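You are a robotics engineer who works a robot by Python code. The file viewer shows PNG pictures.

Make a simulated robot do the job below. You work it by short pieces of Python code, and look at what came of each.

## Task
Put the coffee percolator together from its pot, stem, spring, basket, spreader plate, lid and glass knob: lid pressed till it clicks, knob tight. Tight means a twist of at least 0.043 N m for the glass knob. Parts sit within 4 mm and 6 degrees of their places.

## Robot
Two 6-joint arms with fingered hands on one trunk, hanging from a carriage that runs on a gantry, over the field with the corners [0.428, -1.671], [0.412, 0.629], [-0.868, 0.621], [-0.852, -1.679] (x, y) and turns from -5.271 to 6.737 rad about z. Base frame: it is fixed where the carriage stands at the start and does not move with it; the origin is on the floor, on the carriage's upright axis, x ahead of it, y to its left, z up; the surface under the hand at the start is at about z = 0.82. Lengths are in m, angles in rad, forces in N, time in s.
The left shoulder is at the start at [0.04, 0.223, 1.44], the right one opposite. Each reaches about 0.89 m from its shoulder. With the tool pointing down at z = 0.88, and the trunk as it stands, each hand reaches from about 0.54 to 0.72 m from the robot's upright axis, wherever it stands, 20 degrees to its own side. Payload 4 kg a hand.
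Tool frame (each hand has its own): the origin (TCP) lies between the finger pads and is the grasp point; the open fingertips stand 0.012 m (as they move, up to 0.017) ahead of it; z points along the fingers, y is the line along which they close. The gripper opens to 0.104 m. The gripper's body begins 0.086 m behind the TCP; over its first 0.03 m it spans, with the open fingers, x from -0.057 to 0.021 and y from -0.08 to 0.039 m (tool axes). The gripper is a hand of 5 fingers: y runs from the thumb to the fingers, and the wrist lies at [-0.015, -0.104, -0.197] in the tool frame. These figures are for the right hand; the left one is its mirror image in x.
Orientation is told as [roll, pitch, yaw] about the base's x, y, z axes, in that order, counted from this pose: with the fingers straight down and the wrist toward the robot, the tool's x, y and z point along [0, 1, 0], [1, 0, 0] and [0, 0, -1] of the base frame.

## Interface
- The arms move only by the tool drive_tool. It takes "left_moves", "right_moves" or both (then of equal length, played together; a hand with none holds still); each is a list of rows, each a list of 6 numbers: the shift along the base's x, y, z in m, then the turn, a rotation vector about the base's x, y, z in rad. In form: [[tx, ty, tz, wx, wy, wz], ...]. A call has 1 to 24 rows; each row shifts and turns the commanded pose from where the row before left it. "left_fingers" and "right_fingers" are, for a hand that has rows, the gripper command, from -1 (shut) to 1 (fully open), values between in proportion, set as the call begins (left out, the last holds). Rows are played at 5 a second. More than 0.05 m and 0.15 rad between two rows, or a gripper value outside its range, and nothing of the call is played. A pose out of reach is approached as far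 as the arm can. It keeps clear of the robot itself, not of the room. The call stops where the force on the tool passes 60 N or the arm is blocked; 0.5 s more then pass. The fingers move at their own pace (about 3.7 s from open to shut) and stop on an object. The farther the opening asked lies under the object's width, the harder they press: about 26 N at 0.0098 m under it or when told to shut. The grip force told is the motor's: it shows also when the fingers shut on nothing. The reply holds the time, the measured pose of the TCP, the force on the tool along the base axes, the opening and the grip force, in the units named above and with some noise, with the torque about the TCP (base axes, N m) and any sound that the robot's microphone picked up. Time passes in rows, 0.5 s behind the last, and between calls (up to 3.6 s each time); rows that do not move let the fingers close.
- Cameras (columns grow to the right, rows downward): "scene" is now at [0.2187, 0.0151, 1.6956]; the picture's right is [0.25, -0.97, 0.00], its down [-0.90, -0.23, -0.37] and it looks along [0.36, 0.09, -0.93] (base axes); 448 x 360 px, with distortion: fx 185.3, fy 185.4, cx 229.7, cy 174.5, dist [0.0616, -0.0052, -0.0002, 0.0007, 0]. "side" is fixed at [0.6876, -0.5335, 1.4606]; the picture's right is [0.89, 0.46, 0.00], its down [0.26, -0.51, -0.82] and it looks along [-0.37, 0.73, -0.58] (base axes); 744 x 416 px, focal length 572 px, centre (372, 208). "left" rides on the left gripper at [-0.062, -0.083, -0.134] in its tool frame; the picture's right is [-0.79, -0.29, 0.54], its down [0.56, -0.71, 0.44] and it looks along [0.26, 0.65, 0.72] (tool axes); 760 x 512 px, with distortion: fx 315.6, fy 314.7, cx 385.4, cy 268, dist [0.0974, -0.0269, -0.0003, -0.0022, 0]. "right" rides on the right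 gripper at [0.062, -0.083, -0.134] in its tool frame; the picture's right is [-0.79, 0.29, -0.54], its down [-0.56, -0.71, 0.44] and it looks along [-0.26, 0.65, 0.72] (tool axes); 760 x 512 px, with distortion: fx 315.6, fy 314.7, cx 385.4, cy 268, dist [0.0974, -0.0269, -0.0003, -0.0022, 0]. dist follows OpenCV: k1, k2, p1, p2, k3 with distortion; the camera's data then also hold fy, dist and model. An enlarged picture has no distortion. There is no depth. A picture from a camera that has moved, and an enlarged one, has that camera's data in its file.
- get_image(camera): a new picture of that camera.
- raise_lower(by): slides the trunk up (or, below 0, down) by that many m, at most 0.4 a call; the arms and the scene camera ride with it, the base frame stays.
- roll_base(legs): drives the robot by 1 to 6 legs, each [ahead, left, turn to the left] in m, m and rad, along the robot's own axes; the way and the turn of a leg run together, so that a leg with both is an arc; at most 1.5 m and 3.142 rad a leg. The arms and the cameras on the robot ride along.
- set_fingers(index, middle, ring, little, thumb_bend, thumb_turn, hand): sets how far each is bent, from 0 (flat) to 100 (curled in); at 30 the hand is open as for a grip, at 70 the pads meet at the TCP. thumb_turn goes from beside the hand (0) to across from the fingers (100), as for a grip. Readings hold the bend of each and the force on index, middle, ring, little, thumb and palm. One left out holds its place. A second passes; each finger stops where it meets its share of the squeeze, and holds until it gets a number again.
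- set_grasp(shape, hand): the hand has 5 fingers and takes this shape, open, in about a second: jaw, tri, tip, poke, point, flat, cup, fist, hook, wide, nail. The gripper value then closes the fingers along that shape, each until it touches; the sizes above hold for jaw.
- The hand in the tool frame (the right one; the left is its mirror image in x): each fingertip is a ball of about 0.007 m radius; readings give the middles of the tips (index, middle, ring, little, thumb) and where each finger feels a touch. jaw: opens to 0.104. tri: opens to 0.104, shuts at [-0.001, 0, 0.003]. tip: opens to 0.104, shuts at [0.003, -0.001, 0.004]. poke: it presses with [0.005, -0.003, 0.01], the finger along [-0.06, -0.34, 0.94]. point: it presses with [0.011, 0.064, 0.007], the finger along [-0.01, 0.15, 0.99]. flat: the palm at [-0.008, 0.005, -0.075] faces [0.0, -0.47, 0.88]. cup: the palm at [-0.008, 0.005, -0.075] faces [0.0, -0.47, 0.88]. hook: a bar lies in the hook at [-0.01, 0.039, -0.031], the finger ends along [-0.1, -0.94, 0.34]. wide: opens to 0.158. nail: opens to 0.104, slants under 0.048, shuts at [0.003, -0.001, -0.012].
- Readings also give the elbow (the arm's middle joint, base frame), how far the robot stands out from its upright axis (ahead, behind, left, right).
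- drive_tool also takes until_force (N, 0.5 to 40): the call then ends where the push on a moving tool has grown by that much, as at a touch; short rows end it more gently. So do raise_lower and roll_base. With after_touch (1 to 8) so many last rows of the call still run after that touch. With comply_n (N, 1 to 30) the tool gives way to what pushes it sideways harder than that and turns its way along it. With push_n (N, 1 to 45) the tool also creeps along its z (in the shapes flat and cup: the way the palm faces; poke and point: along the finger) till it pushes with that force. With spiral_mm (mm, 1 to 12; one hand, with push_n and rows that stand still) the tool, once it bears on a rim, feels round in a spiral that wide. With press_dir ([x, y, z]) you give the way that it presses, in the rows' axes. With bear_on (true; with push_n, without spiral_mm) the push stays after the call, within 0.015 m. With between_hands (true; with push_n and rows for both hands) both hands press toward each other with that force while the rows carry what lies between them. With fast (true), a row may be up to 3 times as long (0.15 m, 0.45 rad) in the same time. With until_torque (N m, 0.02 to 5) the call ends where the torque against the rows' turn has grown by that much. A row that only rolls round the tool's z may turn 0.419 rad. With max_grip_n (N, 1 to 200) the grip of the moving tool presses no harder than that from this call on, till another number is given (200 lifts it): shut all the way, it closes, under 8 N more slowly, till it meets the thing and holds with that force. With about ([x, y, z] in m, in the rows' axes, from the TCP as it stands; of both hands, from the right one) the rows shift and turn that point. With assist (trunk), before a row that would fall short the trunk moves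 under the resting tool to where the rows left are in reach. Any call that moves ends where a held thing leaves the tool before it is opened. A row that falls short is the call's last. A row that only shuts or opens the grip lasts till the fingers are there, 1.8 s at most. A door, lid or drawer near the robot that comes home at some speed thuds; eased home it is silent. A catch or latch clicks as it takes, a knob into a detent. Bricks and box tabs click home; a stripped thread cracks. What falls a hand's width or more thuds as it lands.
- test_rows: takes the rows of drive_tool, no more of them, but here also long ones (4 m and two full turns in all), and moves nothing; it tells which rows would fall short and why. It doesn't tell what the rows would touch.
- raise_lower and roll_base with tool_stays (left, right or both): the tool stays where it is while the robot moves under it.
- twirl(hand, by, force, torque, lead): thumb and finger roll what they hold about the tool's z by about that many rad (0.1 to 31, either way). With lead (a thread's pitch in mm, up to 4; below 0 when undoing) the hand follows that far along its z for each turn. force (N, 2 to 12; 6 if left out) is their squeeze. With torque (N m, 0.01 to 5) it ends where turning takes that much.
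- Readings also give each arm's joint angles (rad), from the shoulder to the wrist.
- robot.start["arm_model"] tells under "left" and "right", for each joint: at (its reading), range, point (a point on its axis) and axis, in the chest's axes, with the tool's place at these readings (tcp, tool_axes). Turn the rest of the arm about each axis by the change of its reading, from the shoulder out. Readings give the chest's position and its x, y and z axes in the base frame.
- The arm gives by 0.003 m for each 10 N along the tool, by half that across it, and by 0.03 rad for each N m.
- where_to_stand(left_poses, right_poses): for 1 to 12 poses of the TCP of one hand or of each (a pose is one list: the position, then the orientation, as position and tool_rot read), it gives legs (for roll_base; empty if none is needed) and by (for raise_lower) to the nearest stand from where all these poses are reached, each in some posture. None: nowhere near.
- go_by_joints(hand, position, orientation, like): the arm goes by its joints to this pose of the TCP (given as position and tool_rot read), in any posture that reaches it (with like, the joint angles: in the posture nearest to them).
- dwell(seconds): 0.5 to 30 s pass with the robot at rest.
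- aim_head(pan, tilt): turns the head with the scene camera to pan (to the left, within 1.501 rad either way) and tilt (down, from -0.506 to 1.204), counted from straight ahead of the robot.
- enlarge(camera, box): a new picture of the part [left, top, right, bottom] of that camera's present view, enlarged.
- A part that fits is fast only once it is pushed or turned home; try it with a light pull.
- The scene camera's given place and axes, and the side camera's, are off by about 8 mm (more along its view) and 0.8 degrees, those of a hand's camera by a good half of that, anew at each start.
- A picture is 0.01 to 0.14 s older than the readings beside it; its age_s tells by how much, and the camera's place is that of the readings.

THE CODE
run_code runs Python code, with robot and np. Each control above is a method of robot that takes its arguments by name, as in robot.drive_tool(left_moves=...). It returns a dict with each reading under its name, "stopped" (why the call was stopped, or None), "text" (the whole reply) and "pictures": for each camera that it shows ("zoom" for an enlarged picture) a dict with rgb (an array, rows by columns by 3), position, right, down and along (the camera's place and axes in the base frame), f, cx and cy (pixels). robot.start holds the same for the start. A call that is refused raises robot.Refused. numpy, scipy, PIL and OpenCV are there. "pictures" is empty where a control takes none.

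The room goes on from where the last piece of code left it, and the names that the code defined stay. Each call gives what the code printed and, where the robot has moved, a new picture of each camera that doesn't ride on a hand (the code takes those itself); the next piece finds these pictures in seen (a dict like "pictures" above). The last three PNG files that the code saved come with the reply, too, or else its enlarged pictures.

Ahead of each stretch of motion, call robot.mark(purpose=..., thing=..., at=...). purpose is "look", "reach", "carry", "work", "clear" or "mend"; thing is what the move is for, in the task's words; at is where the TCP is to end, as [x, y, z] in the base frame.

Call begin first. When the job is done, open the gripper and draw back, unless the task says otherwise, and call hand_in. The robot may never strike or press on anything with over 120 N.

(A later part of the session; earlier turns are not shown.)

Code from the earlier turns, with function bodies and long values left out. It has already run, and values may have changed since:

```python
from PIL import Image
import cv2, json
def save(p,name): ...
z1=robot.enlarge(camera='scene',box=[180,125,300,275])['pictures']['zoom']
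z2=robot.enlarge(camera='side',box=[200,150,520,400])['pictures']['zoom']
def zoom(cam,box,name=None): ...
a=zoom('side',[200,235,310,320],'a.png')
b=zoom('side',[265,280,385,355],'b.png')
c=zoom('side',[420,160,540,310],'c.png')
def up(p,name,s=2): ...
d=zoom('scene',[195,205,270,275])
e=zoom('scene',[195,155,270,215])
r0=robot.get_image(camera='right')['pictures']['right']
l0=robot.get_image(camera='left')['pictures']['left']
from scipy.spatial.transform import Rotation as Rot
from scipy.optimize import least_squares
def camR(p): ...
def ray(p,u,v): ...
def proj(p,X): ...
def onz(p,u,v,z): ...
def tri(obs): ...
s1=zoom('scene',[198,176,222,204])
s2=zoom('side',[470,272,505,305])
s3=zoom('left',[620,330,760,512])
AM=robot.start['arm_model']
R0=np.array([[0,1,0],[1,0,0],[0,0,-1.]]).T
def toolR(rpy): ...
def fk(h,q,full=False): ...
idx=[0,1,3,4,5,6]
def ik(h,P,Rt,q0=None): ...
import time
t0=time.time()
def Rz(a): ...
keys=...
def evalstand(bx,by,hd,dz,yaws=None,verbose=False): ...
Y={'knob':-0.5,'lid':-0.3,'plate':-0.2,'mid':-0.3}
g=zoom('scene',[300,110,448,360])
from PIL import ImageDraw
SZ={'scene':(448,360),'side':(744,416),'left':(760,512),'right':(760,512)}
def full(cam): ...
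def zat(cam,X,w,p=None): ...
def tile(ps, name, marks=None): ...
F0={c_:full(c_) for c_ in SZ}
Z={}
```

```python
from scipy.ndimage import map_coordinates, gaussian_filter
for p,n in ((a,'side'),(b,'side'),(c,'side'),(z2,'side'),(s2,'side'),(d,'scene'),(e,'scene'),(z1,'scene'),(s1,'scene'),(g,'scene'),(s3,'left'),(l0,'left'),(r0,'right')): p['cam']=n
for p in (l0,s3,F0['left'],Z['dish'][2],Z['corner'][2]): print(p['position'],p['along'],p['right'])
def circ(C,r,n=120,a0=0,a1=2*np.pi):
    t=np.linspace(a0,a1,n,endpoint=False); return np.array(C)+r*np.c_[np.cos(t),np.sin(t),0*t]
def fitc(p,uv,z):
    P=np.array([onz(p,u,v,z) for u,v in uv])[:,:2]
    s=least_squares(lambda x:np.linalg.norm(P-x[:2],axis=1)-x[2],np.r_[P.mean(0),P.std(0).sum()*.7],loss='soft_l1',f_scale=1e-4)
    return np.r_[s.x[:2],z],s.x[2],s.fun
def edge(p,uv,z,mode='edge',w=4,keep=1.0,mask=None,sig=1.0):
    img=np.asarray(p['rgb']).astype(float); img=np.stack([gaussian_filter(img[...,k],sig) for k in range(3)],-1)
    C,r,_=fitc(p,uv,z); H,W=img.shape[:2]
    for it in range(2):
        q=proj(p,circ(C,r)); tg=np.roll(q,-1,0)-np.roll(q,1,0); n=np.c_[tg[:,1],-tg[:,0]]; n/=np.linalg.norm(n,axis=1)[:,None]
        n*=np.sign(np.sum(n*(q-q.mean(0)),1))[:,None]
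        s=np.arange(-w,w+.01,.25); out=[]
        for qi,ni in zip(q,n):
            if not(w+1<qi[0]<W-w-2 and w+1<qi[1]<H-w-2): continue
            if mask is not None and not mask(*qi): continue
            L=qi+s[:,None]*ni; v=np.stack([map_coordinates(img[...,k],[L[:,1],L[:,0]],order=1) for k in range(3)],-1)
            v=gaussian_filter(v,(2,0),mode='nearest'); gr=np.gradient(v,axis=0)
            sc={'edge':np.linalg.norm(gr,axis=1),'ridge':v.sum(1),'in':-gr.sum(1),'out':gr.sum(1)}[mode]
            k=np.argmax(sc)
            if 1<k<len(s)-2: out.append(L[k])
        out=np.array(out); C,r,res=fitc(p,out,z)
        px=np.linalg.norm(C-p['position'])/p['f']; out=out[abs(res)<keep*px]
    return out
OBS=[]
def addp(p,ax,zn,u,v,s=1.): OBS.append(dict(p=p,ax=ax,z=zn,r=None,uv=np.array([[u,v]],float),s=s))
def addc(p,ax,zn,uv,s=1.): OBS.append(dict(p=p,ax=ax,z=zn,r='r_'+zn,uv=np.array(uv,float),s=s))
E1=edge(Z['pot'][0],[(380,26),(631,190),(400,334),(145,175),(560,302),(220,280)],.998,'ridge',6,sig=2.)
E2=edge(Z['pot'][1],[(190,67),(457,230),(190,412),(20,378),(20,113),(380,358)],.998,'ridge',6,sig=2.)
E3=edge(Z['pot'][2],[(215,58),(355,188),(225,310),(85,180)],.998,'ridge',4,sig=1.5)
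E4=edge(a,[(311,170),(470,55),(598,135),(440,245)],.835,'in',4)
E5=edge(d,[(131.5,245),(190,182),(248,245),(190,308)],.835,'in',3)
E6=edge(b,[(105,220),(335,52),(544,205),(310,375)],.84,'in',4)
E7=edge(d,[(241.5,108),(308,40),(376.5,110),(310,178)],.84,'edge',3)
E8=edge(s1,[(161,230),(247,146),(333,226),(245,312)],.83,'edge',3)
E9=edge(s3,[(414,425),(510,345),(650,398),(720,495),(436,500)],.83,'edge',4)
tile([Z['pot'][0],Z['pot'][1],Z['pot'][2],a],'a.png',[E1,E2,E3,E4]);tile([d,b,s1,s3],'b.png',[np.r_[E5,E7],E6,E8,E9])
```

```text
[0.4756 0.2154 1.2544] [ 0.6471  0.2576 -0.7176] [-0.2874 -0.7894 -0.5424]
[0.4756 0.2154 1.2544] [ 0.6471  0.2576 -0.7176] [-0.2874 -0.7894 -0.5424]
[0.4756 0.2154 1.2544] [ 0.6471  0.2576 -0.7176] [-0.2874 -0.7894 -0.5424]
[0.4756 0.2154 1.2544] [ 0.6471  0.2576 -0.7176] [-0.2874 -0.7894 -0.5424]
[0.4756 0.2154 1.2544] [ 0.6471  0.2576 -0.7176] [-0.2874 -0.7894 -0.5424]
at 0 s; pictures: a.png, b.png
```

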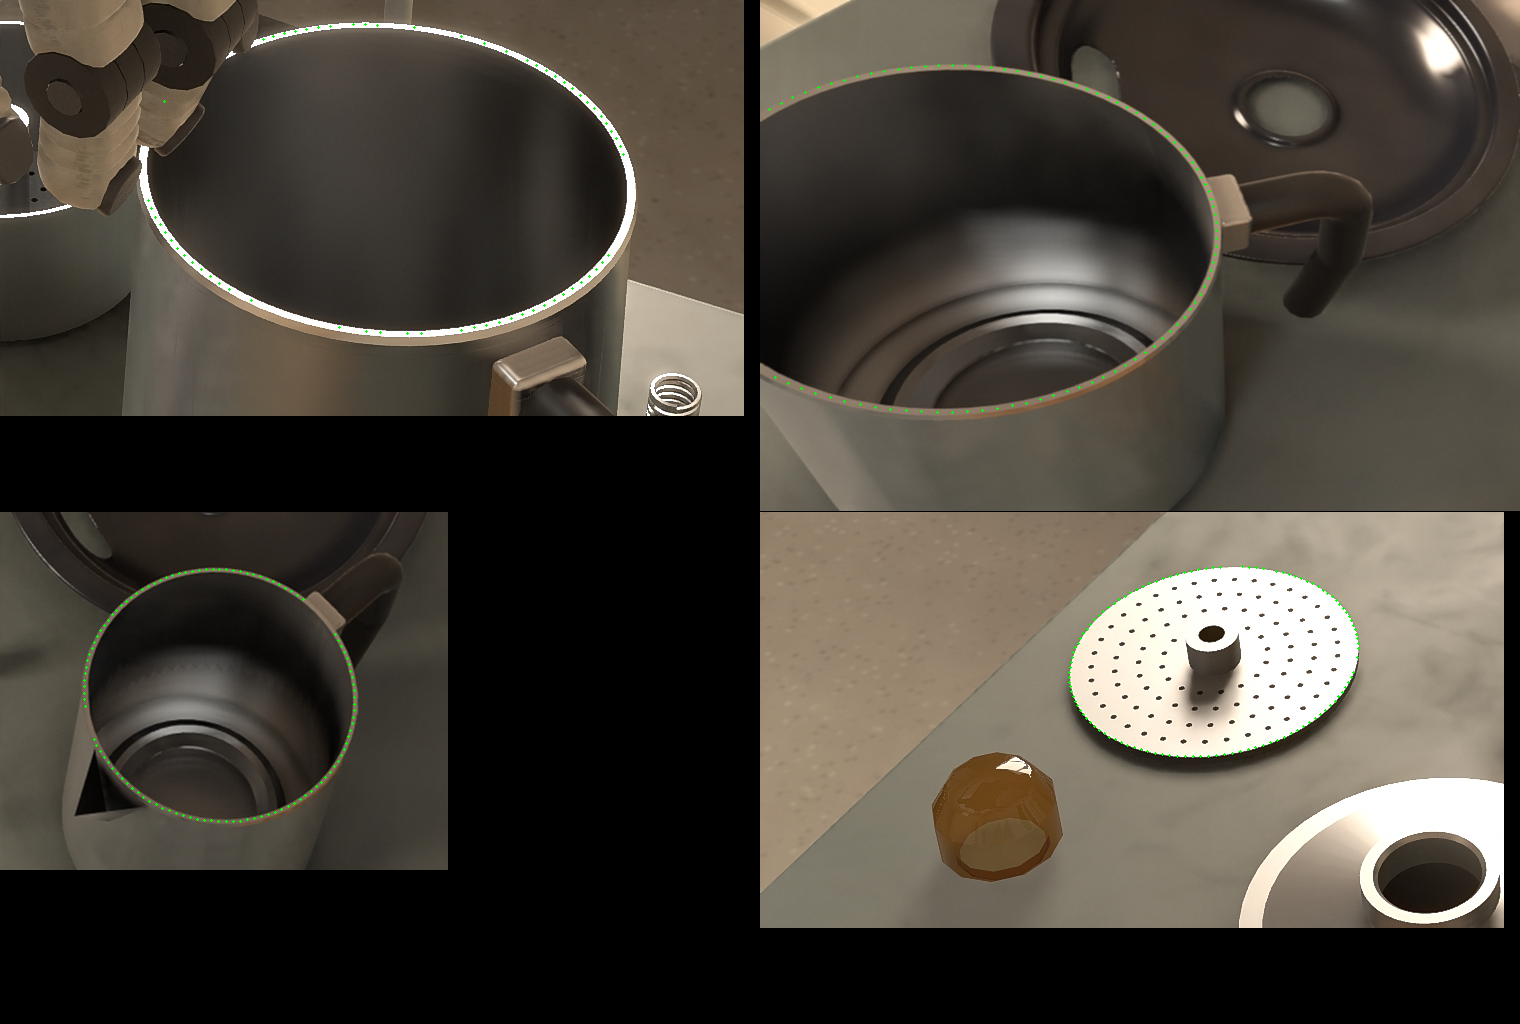

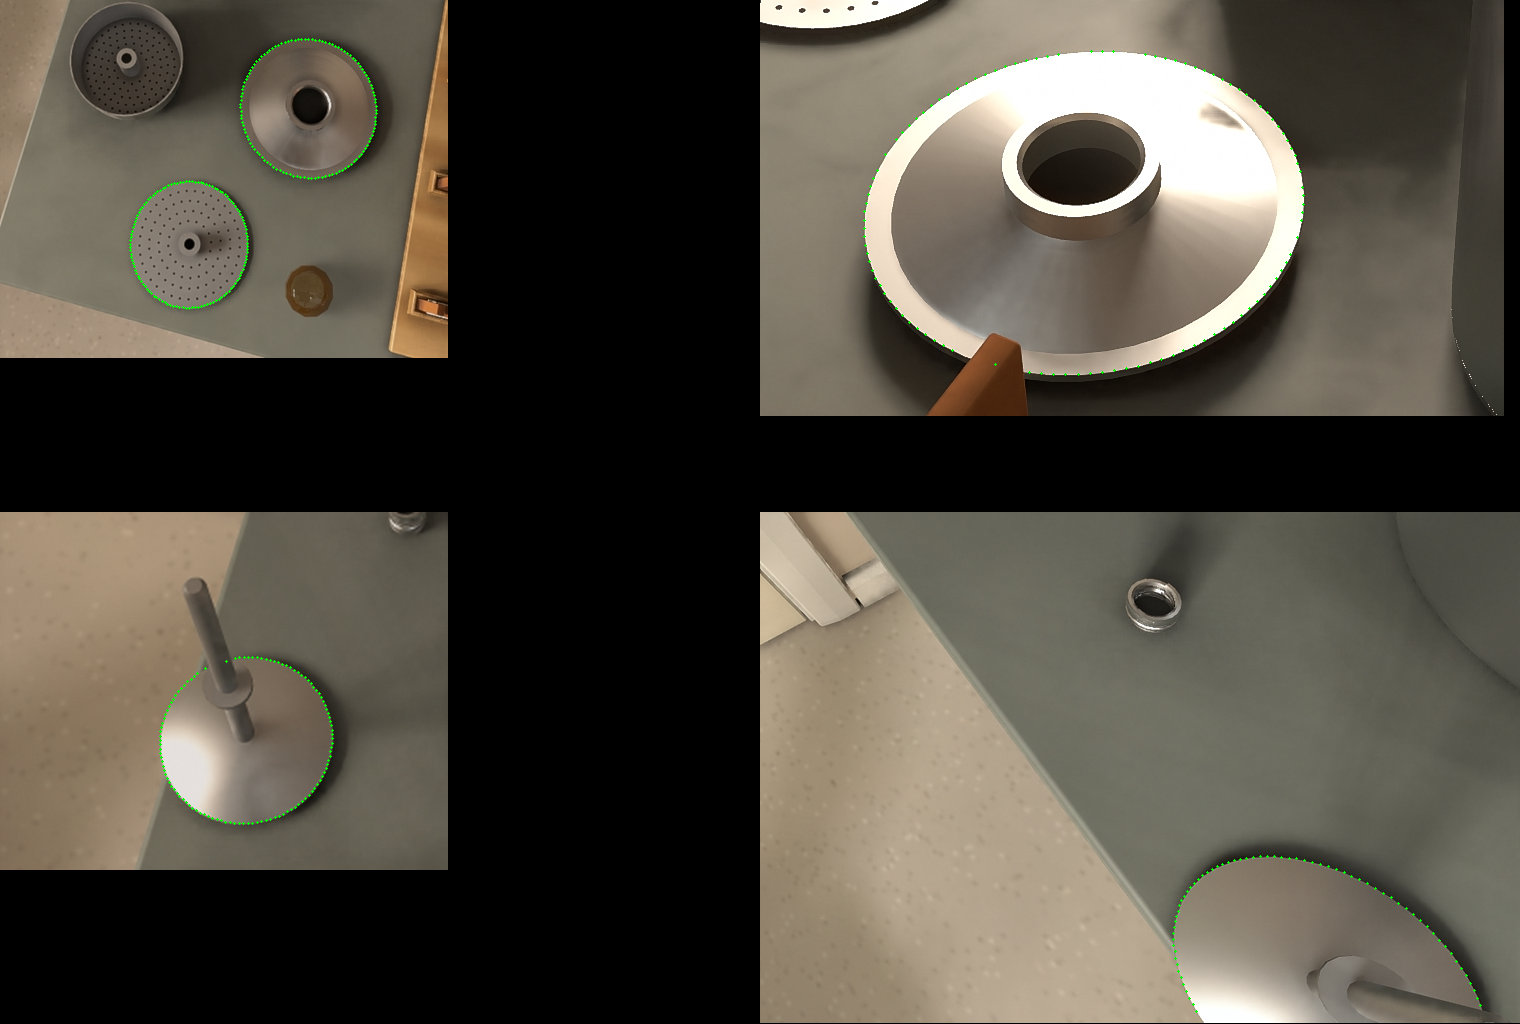

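```python
OBS.clear()
addc(Z['pot'][0],'pot','rim',E1);addc(Z['pot'][1],'pot','rim',E2);addc(Z['pot'][2],'pot','rim',E3)
addc(a,'plate','plate',E4);addc(d,'plate','plate',E5);addc(b,'lid','lid',E6);addc(d,'lid','lid',E7)
addc(s1,'stem','foot',E8);addc(s3,'stem','foot',E9)
addp(a,'plate','hub',451.5,121.5);addp(d,'plate','hub',189,243.7,.6)
addp(b,'lid','neck',321.5,160,1.5);addp(d,'lid','neck',310.3,104.5,.7)
addp(c,'stem','stemtop',259.5,32);addp(s1,'stem','stemtop',194,74.5)
addp(s1,'stem','collar',227.3,172);addp(s3,'stem','collar',604,482,3)
addp(s2,'spring','sprtop',367,156,2);addp(s3,'spring','sprtop',394,87);addp(e,'spring','sprtop',175,120.3,.8)
addp(s2,'spring','table',351,268,4)
for p,uv in zip(Z['dish'],[(397.5,191),(406,266.5),(344,248),(257,187.5)]): addp(p,'dish','dish',*uv,s=2 if p['cam']!='scene' else 1)
for p,uv in zip(Z['corner'],[(392,166),(398,243),(329,259),(243,190)]): addp(p,'corner','table',*uv,s=3 if p['cam']!='scene' else 1.5)
addp(z2,'corner2','table',258,95,1.5);addp(z1,'corner2','table',96,320,1.)
CAL={k:np.zeros(6) for k in SZ}; SHOT={}; VAL={}
def skey(p): return (p['cam'],)+tuple(np.round(np.r_[p['position'],p['along']],4))
def cor(p,cal=None,shot=None):
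    cal=CAL if cal is None else cal; shot=SHOT if shot is None else shot
    x=cal[p['cam']]+shot.get(skey(p),0); R=camR(p); U,_,V=np.linalg.svd(R); R=U@V
    q=dict(p); q['position']=np.array(p['position'])+R@x[:3]; R2=R@cv2.Rodrigues(np.array(x[3:]))[0]
    q['right'],q['down'],q['along']=R2.T; return q
INIT={'pot':[.495,.005],'plate':[.207,.03],'lid':[.338,-.04],'stem':[.44,.163],'spring':[.542,.13],'dish':[.69,.03],'corner':[.81,.198],'corner2':[.143,.184],'basket':[.34,.13],'knob':[.198,-.07],
 'rim':.998,'plate_':.835,'foot':.83,'hub':.845,'neck':.856,'stemtop':1.005,'collar':.9,'sprtop':.85,'table':.825}
PRI=[]
def BA(verbose=True):
    axs=sorted({o['ax'] for o in OBS}); zs=sorted({o['z'] for o in OBS}); rs=sorted({o['r'] for o in OBS if o['r']})
    shots=sorted({skey(o['p']) for o in OBS if o['p']['cam']!='side'}); cams=list(SZ)
    x0=np.concatenate([CAL[k] for k in cams]+[SHOT.get(s,np.zeros(6)) for s in shots]+[VAL.get('xy_'+k,INIT.get(k,[.495,.005])) for k in axs]+[[VAL.get('z_'+k,INIT[k] if np.isscalar(INIT.get(k)) else .85) for k in zs]]+[[VAL.get(k,.04) for k in rs]])
    def unpack(x):
        i=0;cal={};sh={};v={}
        for k in cams: cal[k]=x[i:i+6];i+=6
        for s in shots: sh[s]=x[i:i+6];i+=6
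        for k in axs: v['xy_'+k]=x[i:i+2];i+=2
        for k in zs: v['z_'+k]=x[i];i+=1
        for k in rs: v[k]=x[i];i+=1
        return cal,sh,v
    for o in OBS:
        if 'n' not in o:
            p=o['p']; R=camR(p); U,_,V=np.linalg.svd(R); o['R']=U@V; o['k']=skey(p)
            o['n']=np.array([np.linalg.solve(R,ray(p,*uv)[1]) for uv in o['uv']])
    def res(x,split=False):
        cal,sh,v=unpack(x); out=[]
        for o in OBS:
            p=o['p']; dx=cal[p['cam']]+sh.get(o['k'],0); O=p['position']+o['R']@dx[:3]; R=o['R']@cv2.Rodrigues(dx[3:])[0]
            C=np.r_[v['xy_'+o['ax']],v['z_'+o['z']]]
            if o['r'] is None:
                cc=(C-O)@R; n=o['n'][0]; out.append((cc[:2]/cc[2]-n[:2]/n[2])*p['f']/o['s'])
            else:
                D=o['n']@R.T; t=(C[2]-O[2])/D[:,2]; P=O+D*t[:,None]
                out.append((np.linalg.norm(P-C,axis=1)-v[o['r']])/t*p['f']/o['s']/max(1,np.sqrt(len(t)/20)))
        if split: return out
        for k in cams: out.append(cal[k]/(np.array([.005,.005,.008,.008,.008,.008])*(1 if k in('scene','side') else .55)))
        for s in shots: out.append(sh[s]/np.array([.0004]*3+[.0015]*3))
        for fn in PRI: out.append(np.atleast_1d(fn(cal,v)))
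        return np.concatenate(out)
    s=least_squares(res,x0,x_scale=1e-3,loss='soft_l1',f_scale=2.)
    cal,sh,v=unpack(s.x); CAL.update(cal);SHOT.update(sh);VAL.update(v)
    sd=np.sqrt(np.diag(np.linalg.pinv(s.jac.T@s.jac))); sc,_,sv=unpack(sd)
    if verbose:
        for k in cams: print(k,cal[k],sc[k])
        for k in v: print(k,np.round(v[k],4),np.round(sv[k],4))
    print('bad:',[(i,o['p']['cam'],o['z'],np.round(r[:2] if o['r'] is None else np.linalg.norm(r),1)) for i,(o,r) in enumerate(zip(OBS,res(s.x,True))) if np.linalg.norm(r)>(2.5 if o['r'] is None else 4)])
PRI.append(lambda cal,v:(v['z_table']-.82)/.005)
BA()
```

```text
scene [-0.0027 -0.002  -0.0047  0.0039 -0.006   0.0035] [0.0024 0.0022 0.0041 0.0022 0.0024 0.0032]
side [ 0.0024  0.0022  0.0063 -0.0063 -0.0006  0.0043] [0.0027 0.0027 0.0044 0.0014 0.0027 0.0021]
left [ 0.0016 -0.0006 -0.0016  0.0008 -0.0022 -0.0025] [0.0023 0.0022 0.0026 0.0034 0.0035 0.0034]
right [ 0.0002 -0.0005 -0.0029  0.0008  0.0061  0.    ] [0.0021 0.002  0.0025 0.0025 0.0029 0.0033]
xy_corner [0.8153 0.2016] [0.0036 0.0028]
xy_corner2 [0.1403 0.1966] [0.0033 0.0031]
xy_dish [0.6931 0.0425] [0.0029 0.0022]
xy_lid [ 0.339  -0.0341] [0.0023 0.0021]
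xy_plate [0.2063 0.0384] [0.0027 0.0022]
xy_pot [0.4985 0.0116] [0.0023 0.002 ]
xy_spring [0.5468 0.1372] [0.0025 0.0023]
xy_stem [0.442  0.1728] [0.0023 0.0024]
z_collar 0.8916 0.0035
z_dish 0.8212 0.0037
z_foot 0.8218 0.0037
z_hub 0.8309 0.0036
z_lid 0.8265 0.0036
z_neck 0.8432 0.0036
z_plate 0.8199 0.0037
z_rim 0.992 0.0028
z_sprtop 0.8369 0.0035
z_stemtop 0.9948 0.0028
z_table 0.8173 0.0037
r_foot 0.033 0.0002
r_lid 0.0589 0.0004
r_plate 0.049 0.0003
r_rim 0.0568 0.0004
bad: []
at 0 s; pictures: none, as the robot has not moved
```

```python
for z in (.82,.9,1.0,1.1): print(z,onz(cor(g),835/2,330/2,z),onz(cor(g),880/2,650/2,z))
print(ik('left',np.array([.659,.535,-.32]),toolR([0,0,0])))
print(np.round(evalstand(-.10,-.26,0,0,yaws=Y,verbose=True),2))
print(np.round(evalstand(-.10,-.26,0,0),2))
print(np.round(evalstand(-.09,-.27,0,0),2))
h=zoom('right',[400,300,760,512]); save(h,'a.png')
k1=zat('scene',[.34,.135,.85],.06); k2=zat('side',[.34,.135,.85],.07); k3=zat('side',[.197,-.064,.835],.028); k4=zat('scene',[.197,-.064,.835],.028)
tile([k1,k2,k3,k4],'b.png')
k5=zat('side',[.559,.275,1.15],.12); save(k5,'c.png')
```

```text
0.82 [ 0.5686 -0.8486  0.82  ] [ 0.1567 -0.8458  0.82  ]
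0.9 [ 0.5367 -0.7699  0.9   ] [ 0.1622 -0.7674  0.9   ]
1.0 [ 0.497  -0.6716  1.    ] [ 0.1692 -0.6693  1.    ]
1.1 [ 0.4572 -0.5732  1.1   ] [ 0.1762 -0.5713  1.1   ]
(array([ 0.8326,  0.52  ,  0.    ,  0.9957,  0.5388, -1.2576, -0.288 ]), np.float64(1.4130832128153975e-15), np.float64(0.7495034069705007))
stem [ 0.1897  0.4573  0.      1.6497  0.4419 -1.1857  0.0376] 0.0 0.82
stemup [ 0.4277  0.6485  0.      1.9483  0.6333 -1.6565  0.2254] 0.0 0.35
potup [ 0.6345 -0.0084  0.      1.8063 -0.0087 -1.7949 -0.0019] 0.0 0.21
pot [ 0.3435 -0.0064  0.      1.4902 -0.0066 -1.1879  0.0006] 0.0 0.4
spring [ 0.8077  0.1943  0.      0.2531  0.445  -0.4524 -0.4363] 0.0045 0.22
basket [-0.1316  0.3454  0.      1.64    0.3244 -0.8588  0.031 ] 0.0 0.75
plate [-0.4908  0.1488  0.      1.9     0.2637 -0.77   -0.2153] 0.0 0.55
lid [-0.1035 -0.0543  0.      1.6625  0.1703 -0.9476 -0.3787] 0.0 0.35
knob [-0.4715 -0.1105  0.      1.9776  0.289  -0.9677 -0.6773] 0.0 0.29
mid [ 0.0002 -0.0539  0.      2.2518  0.1352 -1.6325 -0.2655] 0.0 0.26
[ 0.82  0.35  0.21  0.4  -0.    0.75  0.55  0.35  0.29  0.26]
[ 0.82  0.35  0.21  0.4  -0.    0.75  0.47  0.26  0.1   0.18]
[0.84 0.39 0.19 0.42 0.26 0.78 0.51 0.28 0.13 0.22]
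at 0 s; pictures: a.png, b.png, c.png
```

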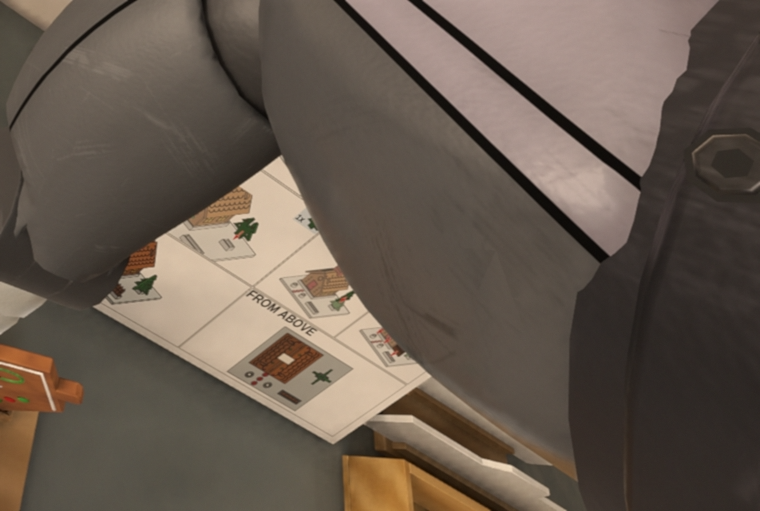

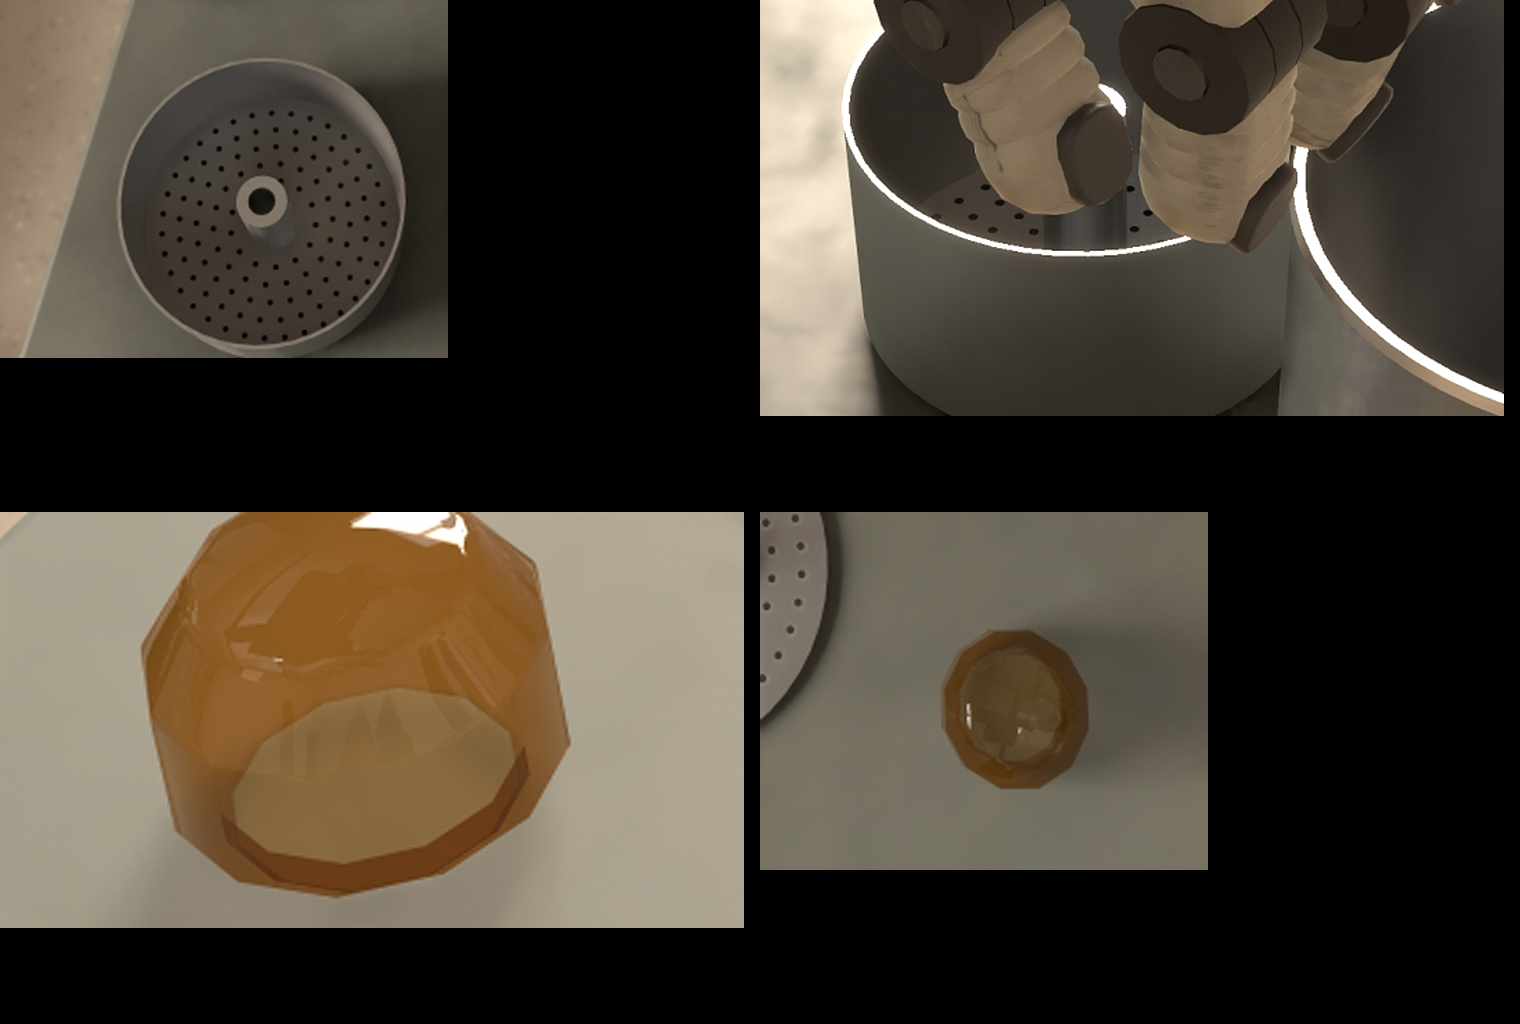

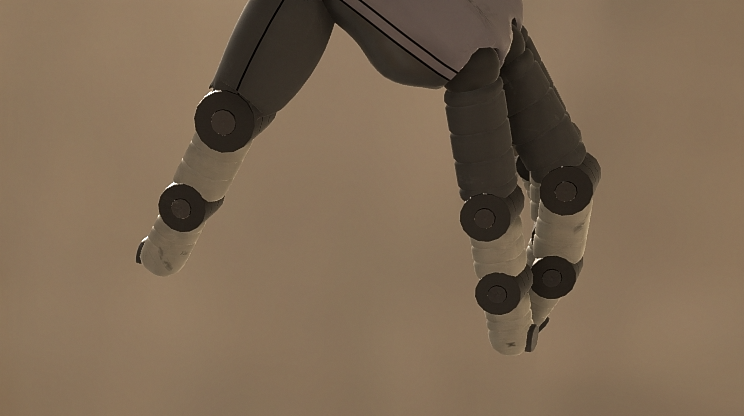

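```python
from scipy.interpolate import splprep, splev, BSpline
LAST=dict(robot.start)
def show(r,keys=('position','tool_rot','force','moment','opening','grasp_force','finger forces','fingertips')):
    LAST.update(r)
    print('t',r.get('time_s'),'stopped:',r['stopped'],'|',' '.join(f"{k}={r.get('left_'+k)}" for k in keys))
    known=set(robot.start.keys())
    for l in r['text'].split('\n'):
        if l.split(':')[0] not in known: print('   >',l)
    return r
def pose(): return np.array(LAST['left_position']),toolR(LAST['left_tool_rot'])
def rows_to(P,rpy=None,via=(),vmax=.04,n=None,start=None):
    P0,Ra=start or pose(); pts=np.array([P0]+[np.array(v,float) for v in via]+[np.array(P,float)])
    k=min(2,len(pts)-1); m=len(pts); kn=np.r_[[0]*k,np.linspace(0,1,m-k+1),[1]*k]
    cur=BSpline(kn,pts,k)(np.linspace(0,1,400)); s=np.r_[0,np.cumsum(np.linalg.norm(np.diff(cur,axis=0),axis=1))]; L=s[-1]
    w=np.zeros(3) if rpy is None else Rot.from_matrix((toolR(rpy) if np.ndim(rpy)==1 else rpy)@Ra.T).as_rotvec()
    n=n or int(np.clip(np.ceil(max(L/vmax,np.linalg.norm(w)/.12)*1.35)+1,2,24))
    t=(np.arange(n)+.5)/n; v=np.minimum(1,np.minimum(t,1-t)/.25); u=np.r_[0,np.cumsum(v)]/v.sum()
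    X=np.c_[[np.interp(u*L,s,cur[:,i]) for i in range(3)]].T
    return np.c_[np.diff(X,axis=0),np.diff(u)[:,None]*w].tolist()
def go(P,rpy=None,via=(),vmax=.04,n=None,hold=0,**kw):
    rows=rows_to(P,rpy,via,vmax,n)+[[0.]*6]*hold
    return show(robot.drive_tool(left_moves=rows,**kw))
def gv(o): return float(np.clip(2*o/.104-1,-1,1))
keys[4]=('spring',[.547,.137,.828])
print(np.round(evalstand(-.06,-.26,0,0),2))
robot.mark(purpose='reach',thing='stem',at=[.442,.173,.985])
r=show(robot.roll_base(legs=[[-.06,-.26,0]],tool_stays='left'))
print(r['robot x, y, heading'],r['chest position'],r['right_position'])
r=show(robot.set_grasp(shape='tri',hand='left'))
print(r['left_bend'])
```

```text
[0.72 0.41 0.13 0.39 0.61 0.77 0.48 0.25 0.08 0.14]
t 6.0 stopped: None | position=[0.5575, 0.274, 1.1187] tool_rot=[-0.002, -0.001, 0.0] force=[-0.7, 0.2, -0.3] moment=[-0.05, -0.03, -0.02] opening=0.1037 grasp_force=0.0 finger forces=[0.0, 0.0, 0.1, 0.0, 0.0, 0.0] fingertips=[[-0.011, 0.0581, 0.0033], [0.0102, 0.0591, 0.0039], [0.0313, 0.0591, -0.0005], [0.055, 0.0556, -0.0176], [0.0009, -0.059, 0.0027]]
[-0.0604, -0.2637, -0.001] [-0.0614, -0.2618, 1.4385] [0.4151, -0.4543, 1.1814]
t 6.9 stopped: None | position=[0.5574, 0.2738, 1.1188] tool_rot=[-0.002, -0.001, 0.0] force=[0.1, -0.1, 0.8] moment=[0.04, 0.02, 0.0] opening=0.1036 grasp_force=0.0 finger forces=[0.1, 0.1, 0.0, 0.0, 0.1, 0.0] fingertips=[[-0.011, 0.0581, 0.0033], [0.0102, 0.0591, 0.0039], [0.0261, -0.0085, -0.051], [0.0419, -0.0099, -0.0561], [0.0009, -0.059, 0.0027]]
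[30.0, 30.0, 92.0, 92.0, 30.0, 98.0]
at 7 s; pictures: scene, side
```

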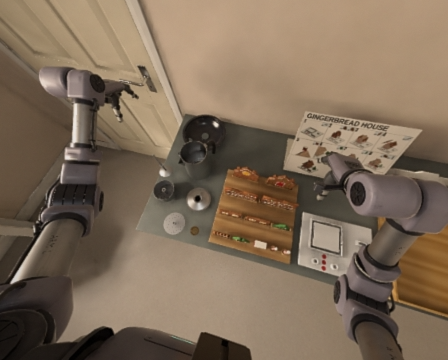

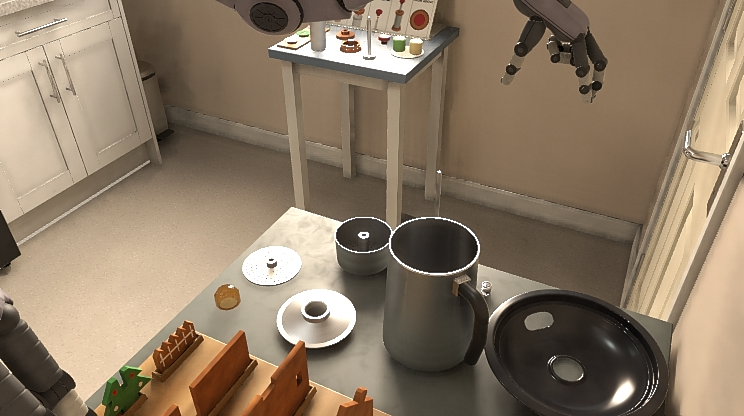

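```python
robot.mark(purpose='reach',thing='stem',at=[.442,.172,.985])
r=go([.442,.172,1.022],[0,0,0],via=[[.45,.18,1.08]],left_fingers=gv(.032),hold=2)
F1={c_:full(c_) for c_ in SZ}
Z['st1']=[zat(c_,[.442,.172,1.01],.04,F1[c_]) for c_ in ('side','left','scene')]
tile(Z['st1']+[F1['left']],'a.png')
Z['m1']=[zat('side',[.34,.135,.85],.07),zat('left',[.498,.012,.992],.08),zat('scene',[.498,.012,.992],.08),zat('left',[.547,.137,.83],.03)]
tile(Z['m1'],'b.png')
```

```text
t 9.0 stopped: None | position=[0.443, 0.1705, 1.0236] tool_rot=[-0.002, -0.001, 0.0] force=[-0.4, 1.0, -0.5] moment=[-0.02, 0.0, 0.0] opening=0.032 grasp_force=0.1 finger forces=[0.0, 0.0, 0.0, 0.0, 0.0, 0.1] fingertips=[[-0.0078, 0.0231, 0.0034], [0.0096, 0.0231, 0.0051], [0.0263, -0.0065, -0.055], [0.0423, -0.01, -0.0624], [0.0002, -0.0245, 0.0034]]
   > left_mean force: [-0.1, 0.15, -0.22]
   > right_mean force: [-0.22, 0.17, 0.0]
   > left joints allow a turn about the tool's z of: [1.745, -2.094]
at 9 s; pictures: scene, side, a.png, b.png
```

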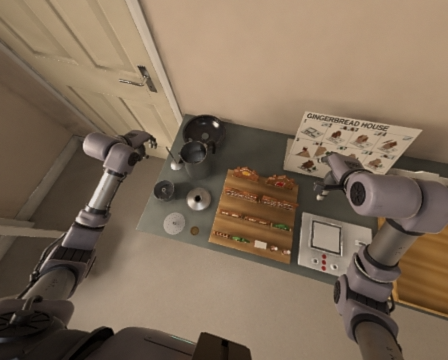

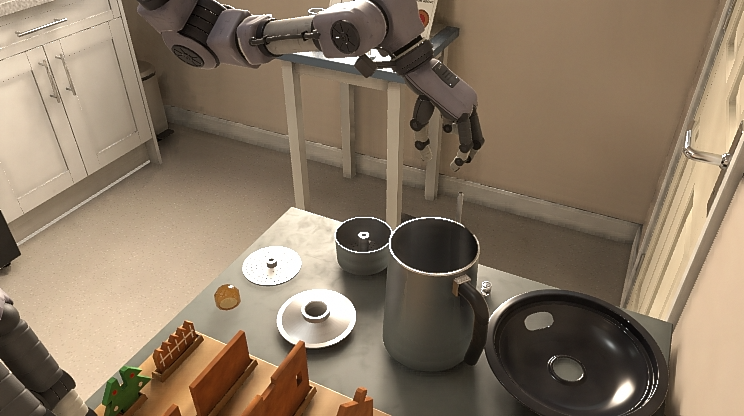

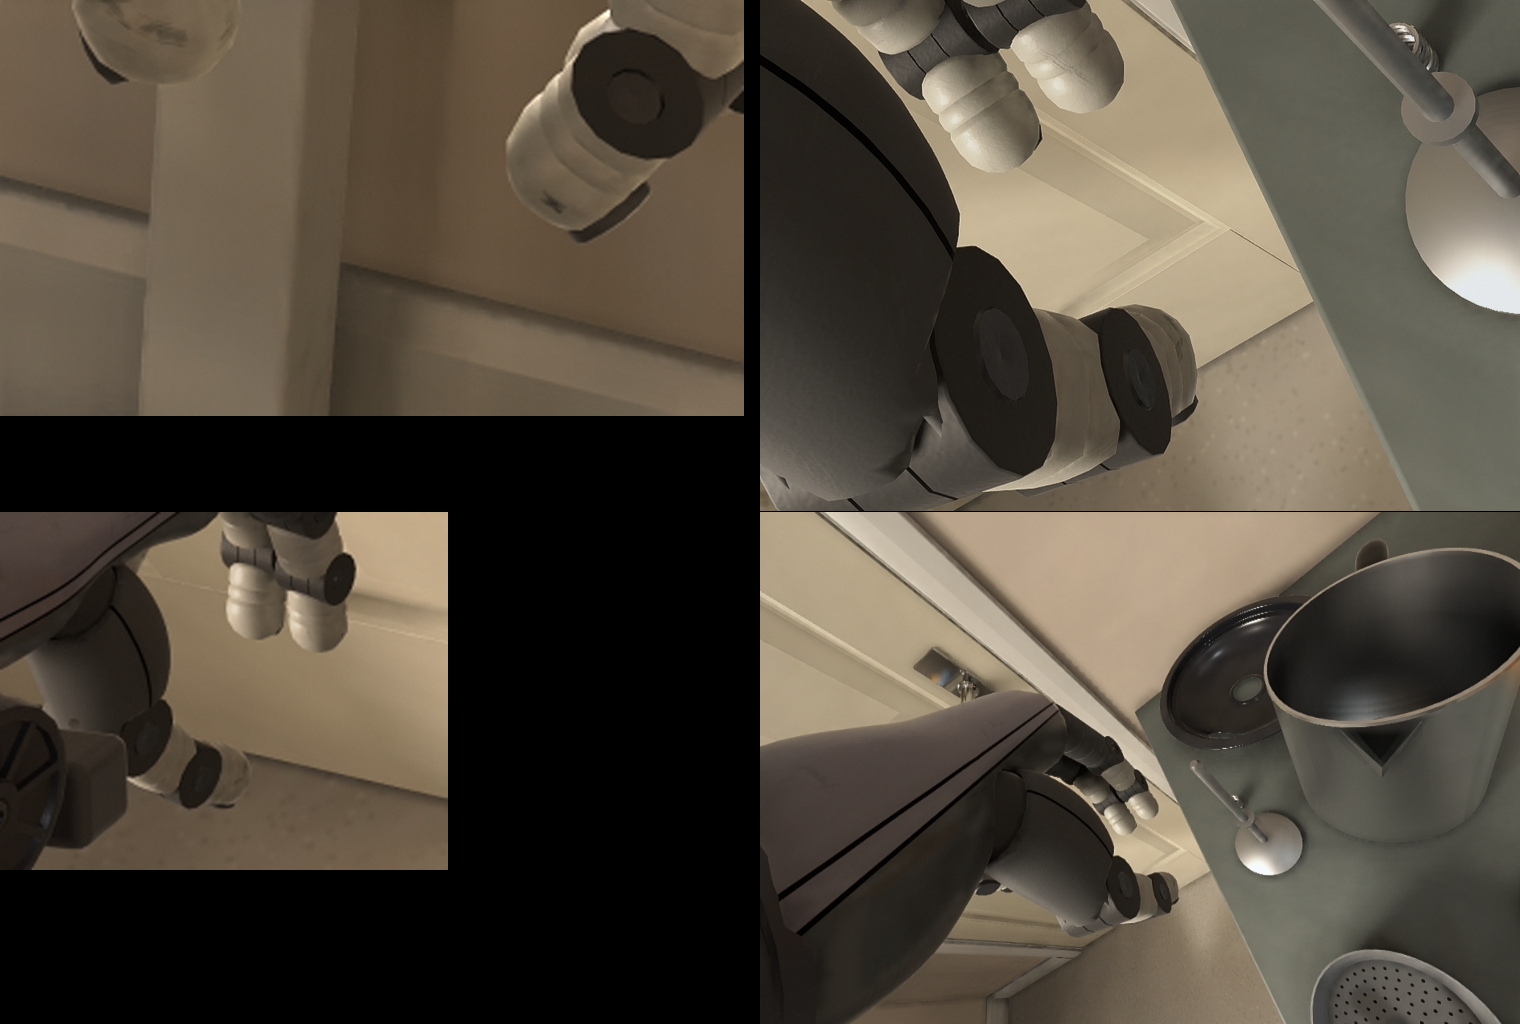

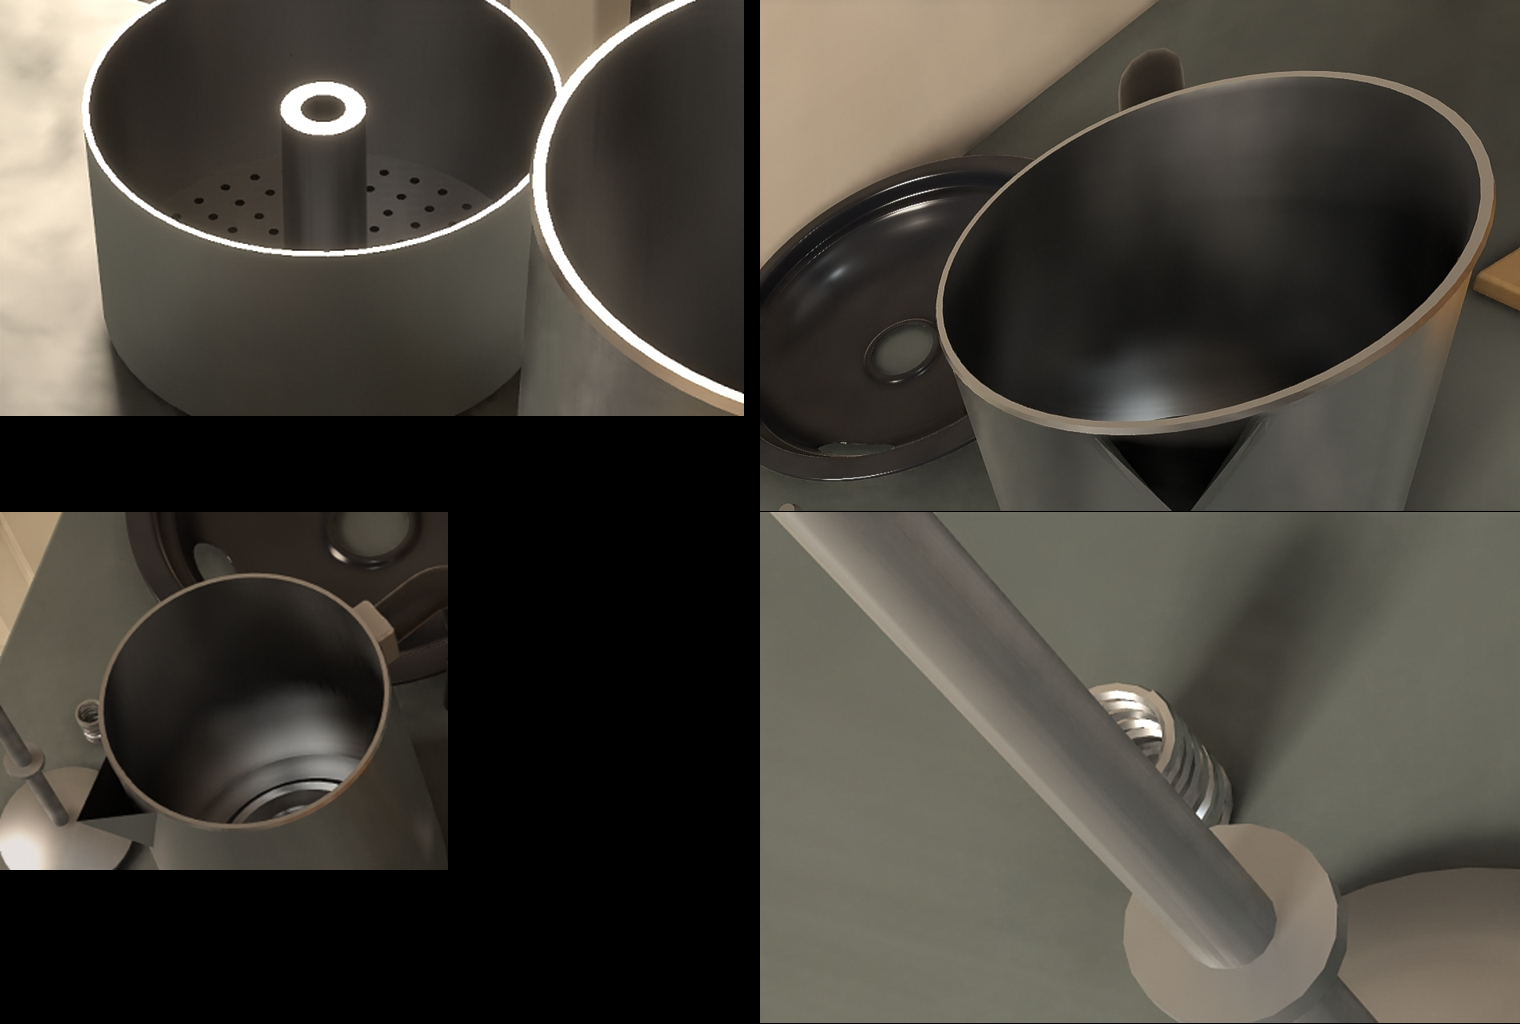

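```python
F2={c_:full(c_) for c_ in SZ}
print(tri([(cor(F1['side']),460,193),(cor(F1['left']),436,252)]))
print(onz(cor(F1['left']),509,331,.822),onz(cor(F1['left']),484,308,.892))
q1=zoom('side',[400,140,520,260]);q2=zoom('left',[400,220,580,380]);q3=zoom('scene',[150,130,210,185])
for p,n in ((q1,'side'),(q2,'left'),(q3,'scene')): p['cam']=n
tile([q1,q2,q3,F2['right']],'a.png')
print(np.array(rows_to([.442,.172,1.022],[0,0,0],via=[[.45,.18,1.08]],start=(np.array([0.5574, 0.2738, 1.1188]),toolR([0,0,0])))))
```

```text
(array([0.4903, 0.129 , 0.997 ]), [0.0003, 0.0003])
[0.4906 0.1283 0.822 ] [0.4915 0.1311 0.892 ]
[[-0.0057 -0.005  -0.0021  0.      0.      0.    ]
 [-0.0171 -0.0149 -0.0068  0.      0.      0.    ]
 [-0.0224 -0.0196 -0.0105  0.      0.      0.    ]
 [-0.0218 -0.0191 -0.0127  0.      0.      0.    ]
 [-0.0205 -0.018  -0.0159  0.      0.      0.    ]
 [-0.0176 -0.0157 -0.0209  0.      0.      0.    ]
 [-0.0088 -0.008  -0.0203  0.      0.      0.    ]
 [-0.0015 -0.0014 -0.0076  0.      0.      0.    ]]
at 9 s; pictures: a.png
```

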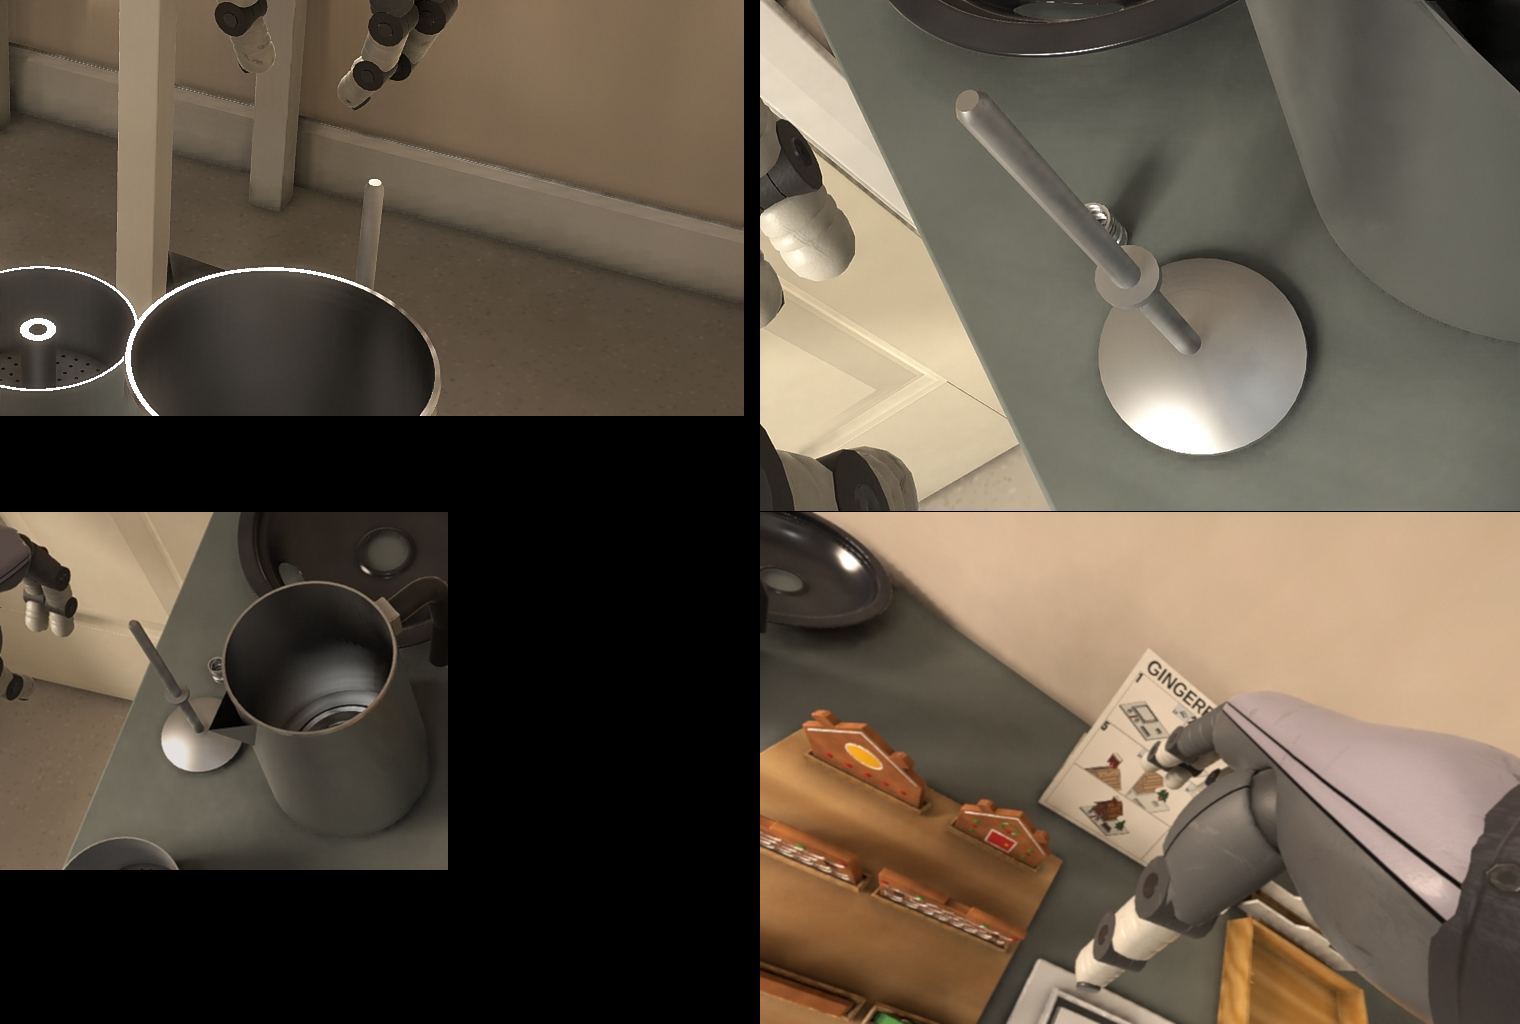

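```python
addp(q1,'stem2','stemtop',375,182.3);addp(q2,'stem2','stemtop',207,101.5);addp(q3,'stem2','stemtop',133.5,111.5)
addp(q2,'stem2','collar',366.5,276.5,1.5)
Ea=edge(q2,[(339,356),(443,259),(547,356),(443,454)],.822,'edge',3); addc(q2,'stem2','foot',Ea)
p=Z['m1'][1]; Eb=edge(p,[(180,310),(540,74),(727,185),(350,424),(620,365),(300,141)],.992,'ridge',7,sig=3.,keep=1.5)
Eb=edge(p,[(184,310),(540,77),(721,185),(350,421),(617,361),(302,143)],.992,'out',4); addc(p,'pot','rim',Eb); OBS[-1]['r']='r_rimin'
Ec=edge(Z['pot'][0],[(380,29),(627,190),(400,331),(149,175)],.992,'out',4); addc(Z['pot'][0],'pot','rim',Ec); OBS[-1]['r']='r_rimin'
Ed=edge(Z['m1'][2],[(102,195),(255,63),(387,175),(235,314)],.992,'ridge',4,sig=1.5); addc(Z['m1'][2],'pot','rim',Ed)
addp(p,'dish','dish',143,351,1.5); addp(q3,'dish','dish',385,39.5,1.)
Ee=edge(Z['m1'][0],[(86,108),(325,253),(559,85),(160,5),(490,5)],.87,'ridge',5,sig=1.5); addc(Z['m1'][0],'basket','brim',Ee)
Ef=edge(k1,[(120,205),(265,60),(404,200),(260,347)],.87,'ridge',3); addc(k1,'basket','brim',Ef)
addp(Z['m1'][0],'basket','btube',323.3,108); addp(k1,'basket','btube',262,201.5)
q4=zat('left',[.34,.135,.87],.05); q5=zat('left',[.815,.2,.817],.04); q6=zat('scene',[.27,.02,.83],.16)
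BA()
tile([p,q4,q5,q6],'a.png',[Eb,[],[],[]])
df=np.abs(cv2.GaussianBlur(F2['side']['rgb'].astype(float),(0,0),1)-cv2.GaussianBlur(F0['side']['rgb'].astype(float),(0,0),1)); Image.fromarray(np.clip(df*3,0,255).astype(np.uint8)).save('b.png')
def tips(r=None):
    r=r or LAST; return np.array(r['left_position'])+np.array(r['left_fingertips'])@toolR(r['left_tool_rot']).T
def ball(p,X,rad=.007,n=24):
    p=cor(p); v=X-p['position']; v/=np.linalg.norm(v); e1=np.cross(v,[0,0,1.]); e1/=np.linalg.norm(e1); e2=np.cross(v,e1); t=np.linspace(0,2*np.pi,n,endpoint=False)
    return proj(p,X+rad*(np.outer(np.cos(t),e1)+np.outer(np.sin(t),e2)))
def tipmarks(p,r=None): return np.vstack([ball(p,X) for X in tips(r)[[0,1,4]]])
tile(Z['st1'],'c.png',[tipmarks(p) for p in Z['st1']])
R_st1=dict(LAST)
```

```text
scene [-0.0027 -0.0021 -0.0059  0.0036 -0.0063  0.0036] [0.0022 0.002  0.0031 0.0017 0.002  0.0027]
side [ 0.0015  0.0025  0.0042 -0.0062  0.0005  0.005 ] [0.0025 0.0024 0.003  0.0011 0.0023 0.0017]
left [ 0.0011  0.0001 -0.0005 -0.0023 -0.003  -0.0044] [0.0019 0.0019 0.0025 0.0022 0.0021 0.0021]
right [ 0.0011 -0.0006 -0.0032  0.0001  0.0049  0.0002] [0.002  0.0018 0.0025 0.0023 0.0027 0.0033]
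xy_basket [0.3342 0.1274] [0.0022 0.002 ]
xy_corner [0.8165 0.2027] [0.0029 0.0024]
xy_corner2 [0.1395 0.1977] [0.0028 0.0027]
xy_dish [0.694  0.0431] [0.0025 0.0021]
xy_lid [ 0.3387 -0.034 ] [0.0022 0.0019]
xy_plate [0.2058 0.0388] [0.0023 0.002 ]
xy_pot [0.4986 0.0118] [0.0022 0.0019]
xy_spring [0.5472 0.1379] [0.0023 0.0021]
xy_stem [0.4419 0.1734] [0.0023 0.0021]
xy_stem2 [0.4916 0.1323] [0.0022 0.002 ]
z_brim 0.8683 0.0025
z_btube 0.8662 0.0025
z_collar 0.8922 0.0026
z_dish 0.8194 0.0027
z_foot 0.8216 0.0027
z_hub 0.8303 0.0027
z_lid 0.8257 0.0026
z_neck 0.8424 0.0026
z_plate 0.8193 0.0026
z_rim 0.9915 0.0023
z_sprtop 0.8358 0.0026
z_stemtop 0.9953 0.0023
z_table 0.8159 0.0027
r_brim 0.0475 0.0002
r_foot 0.033 0.0001
r_lid 0.0591 0.0002
r_plate 0.0491 0.0002
r_rim 0.057 0.0002
r_rimin 0.056 0.0002
bad: [(27, 'left', 'table', array([ 1.4, -2.1])), (39, 'left', 'dish', array([-0.7, -2.5]))]
at 9 s; pictures: a.png, b.png, c.png
```

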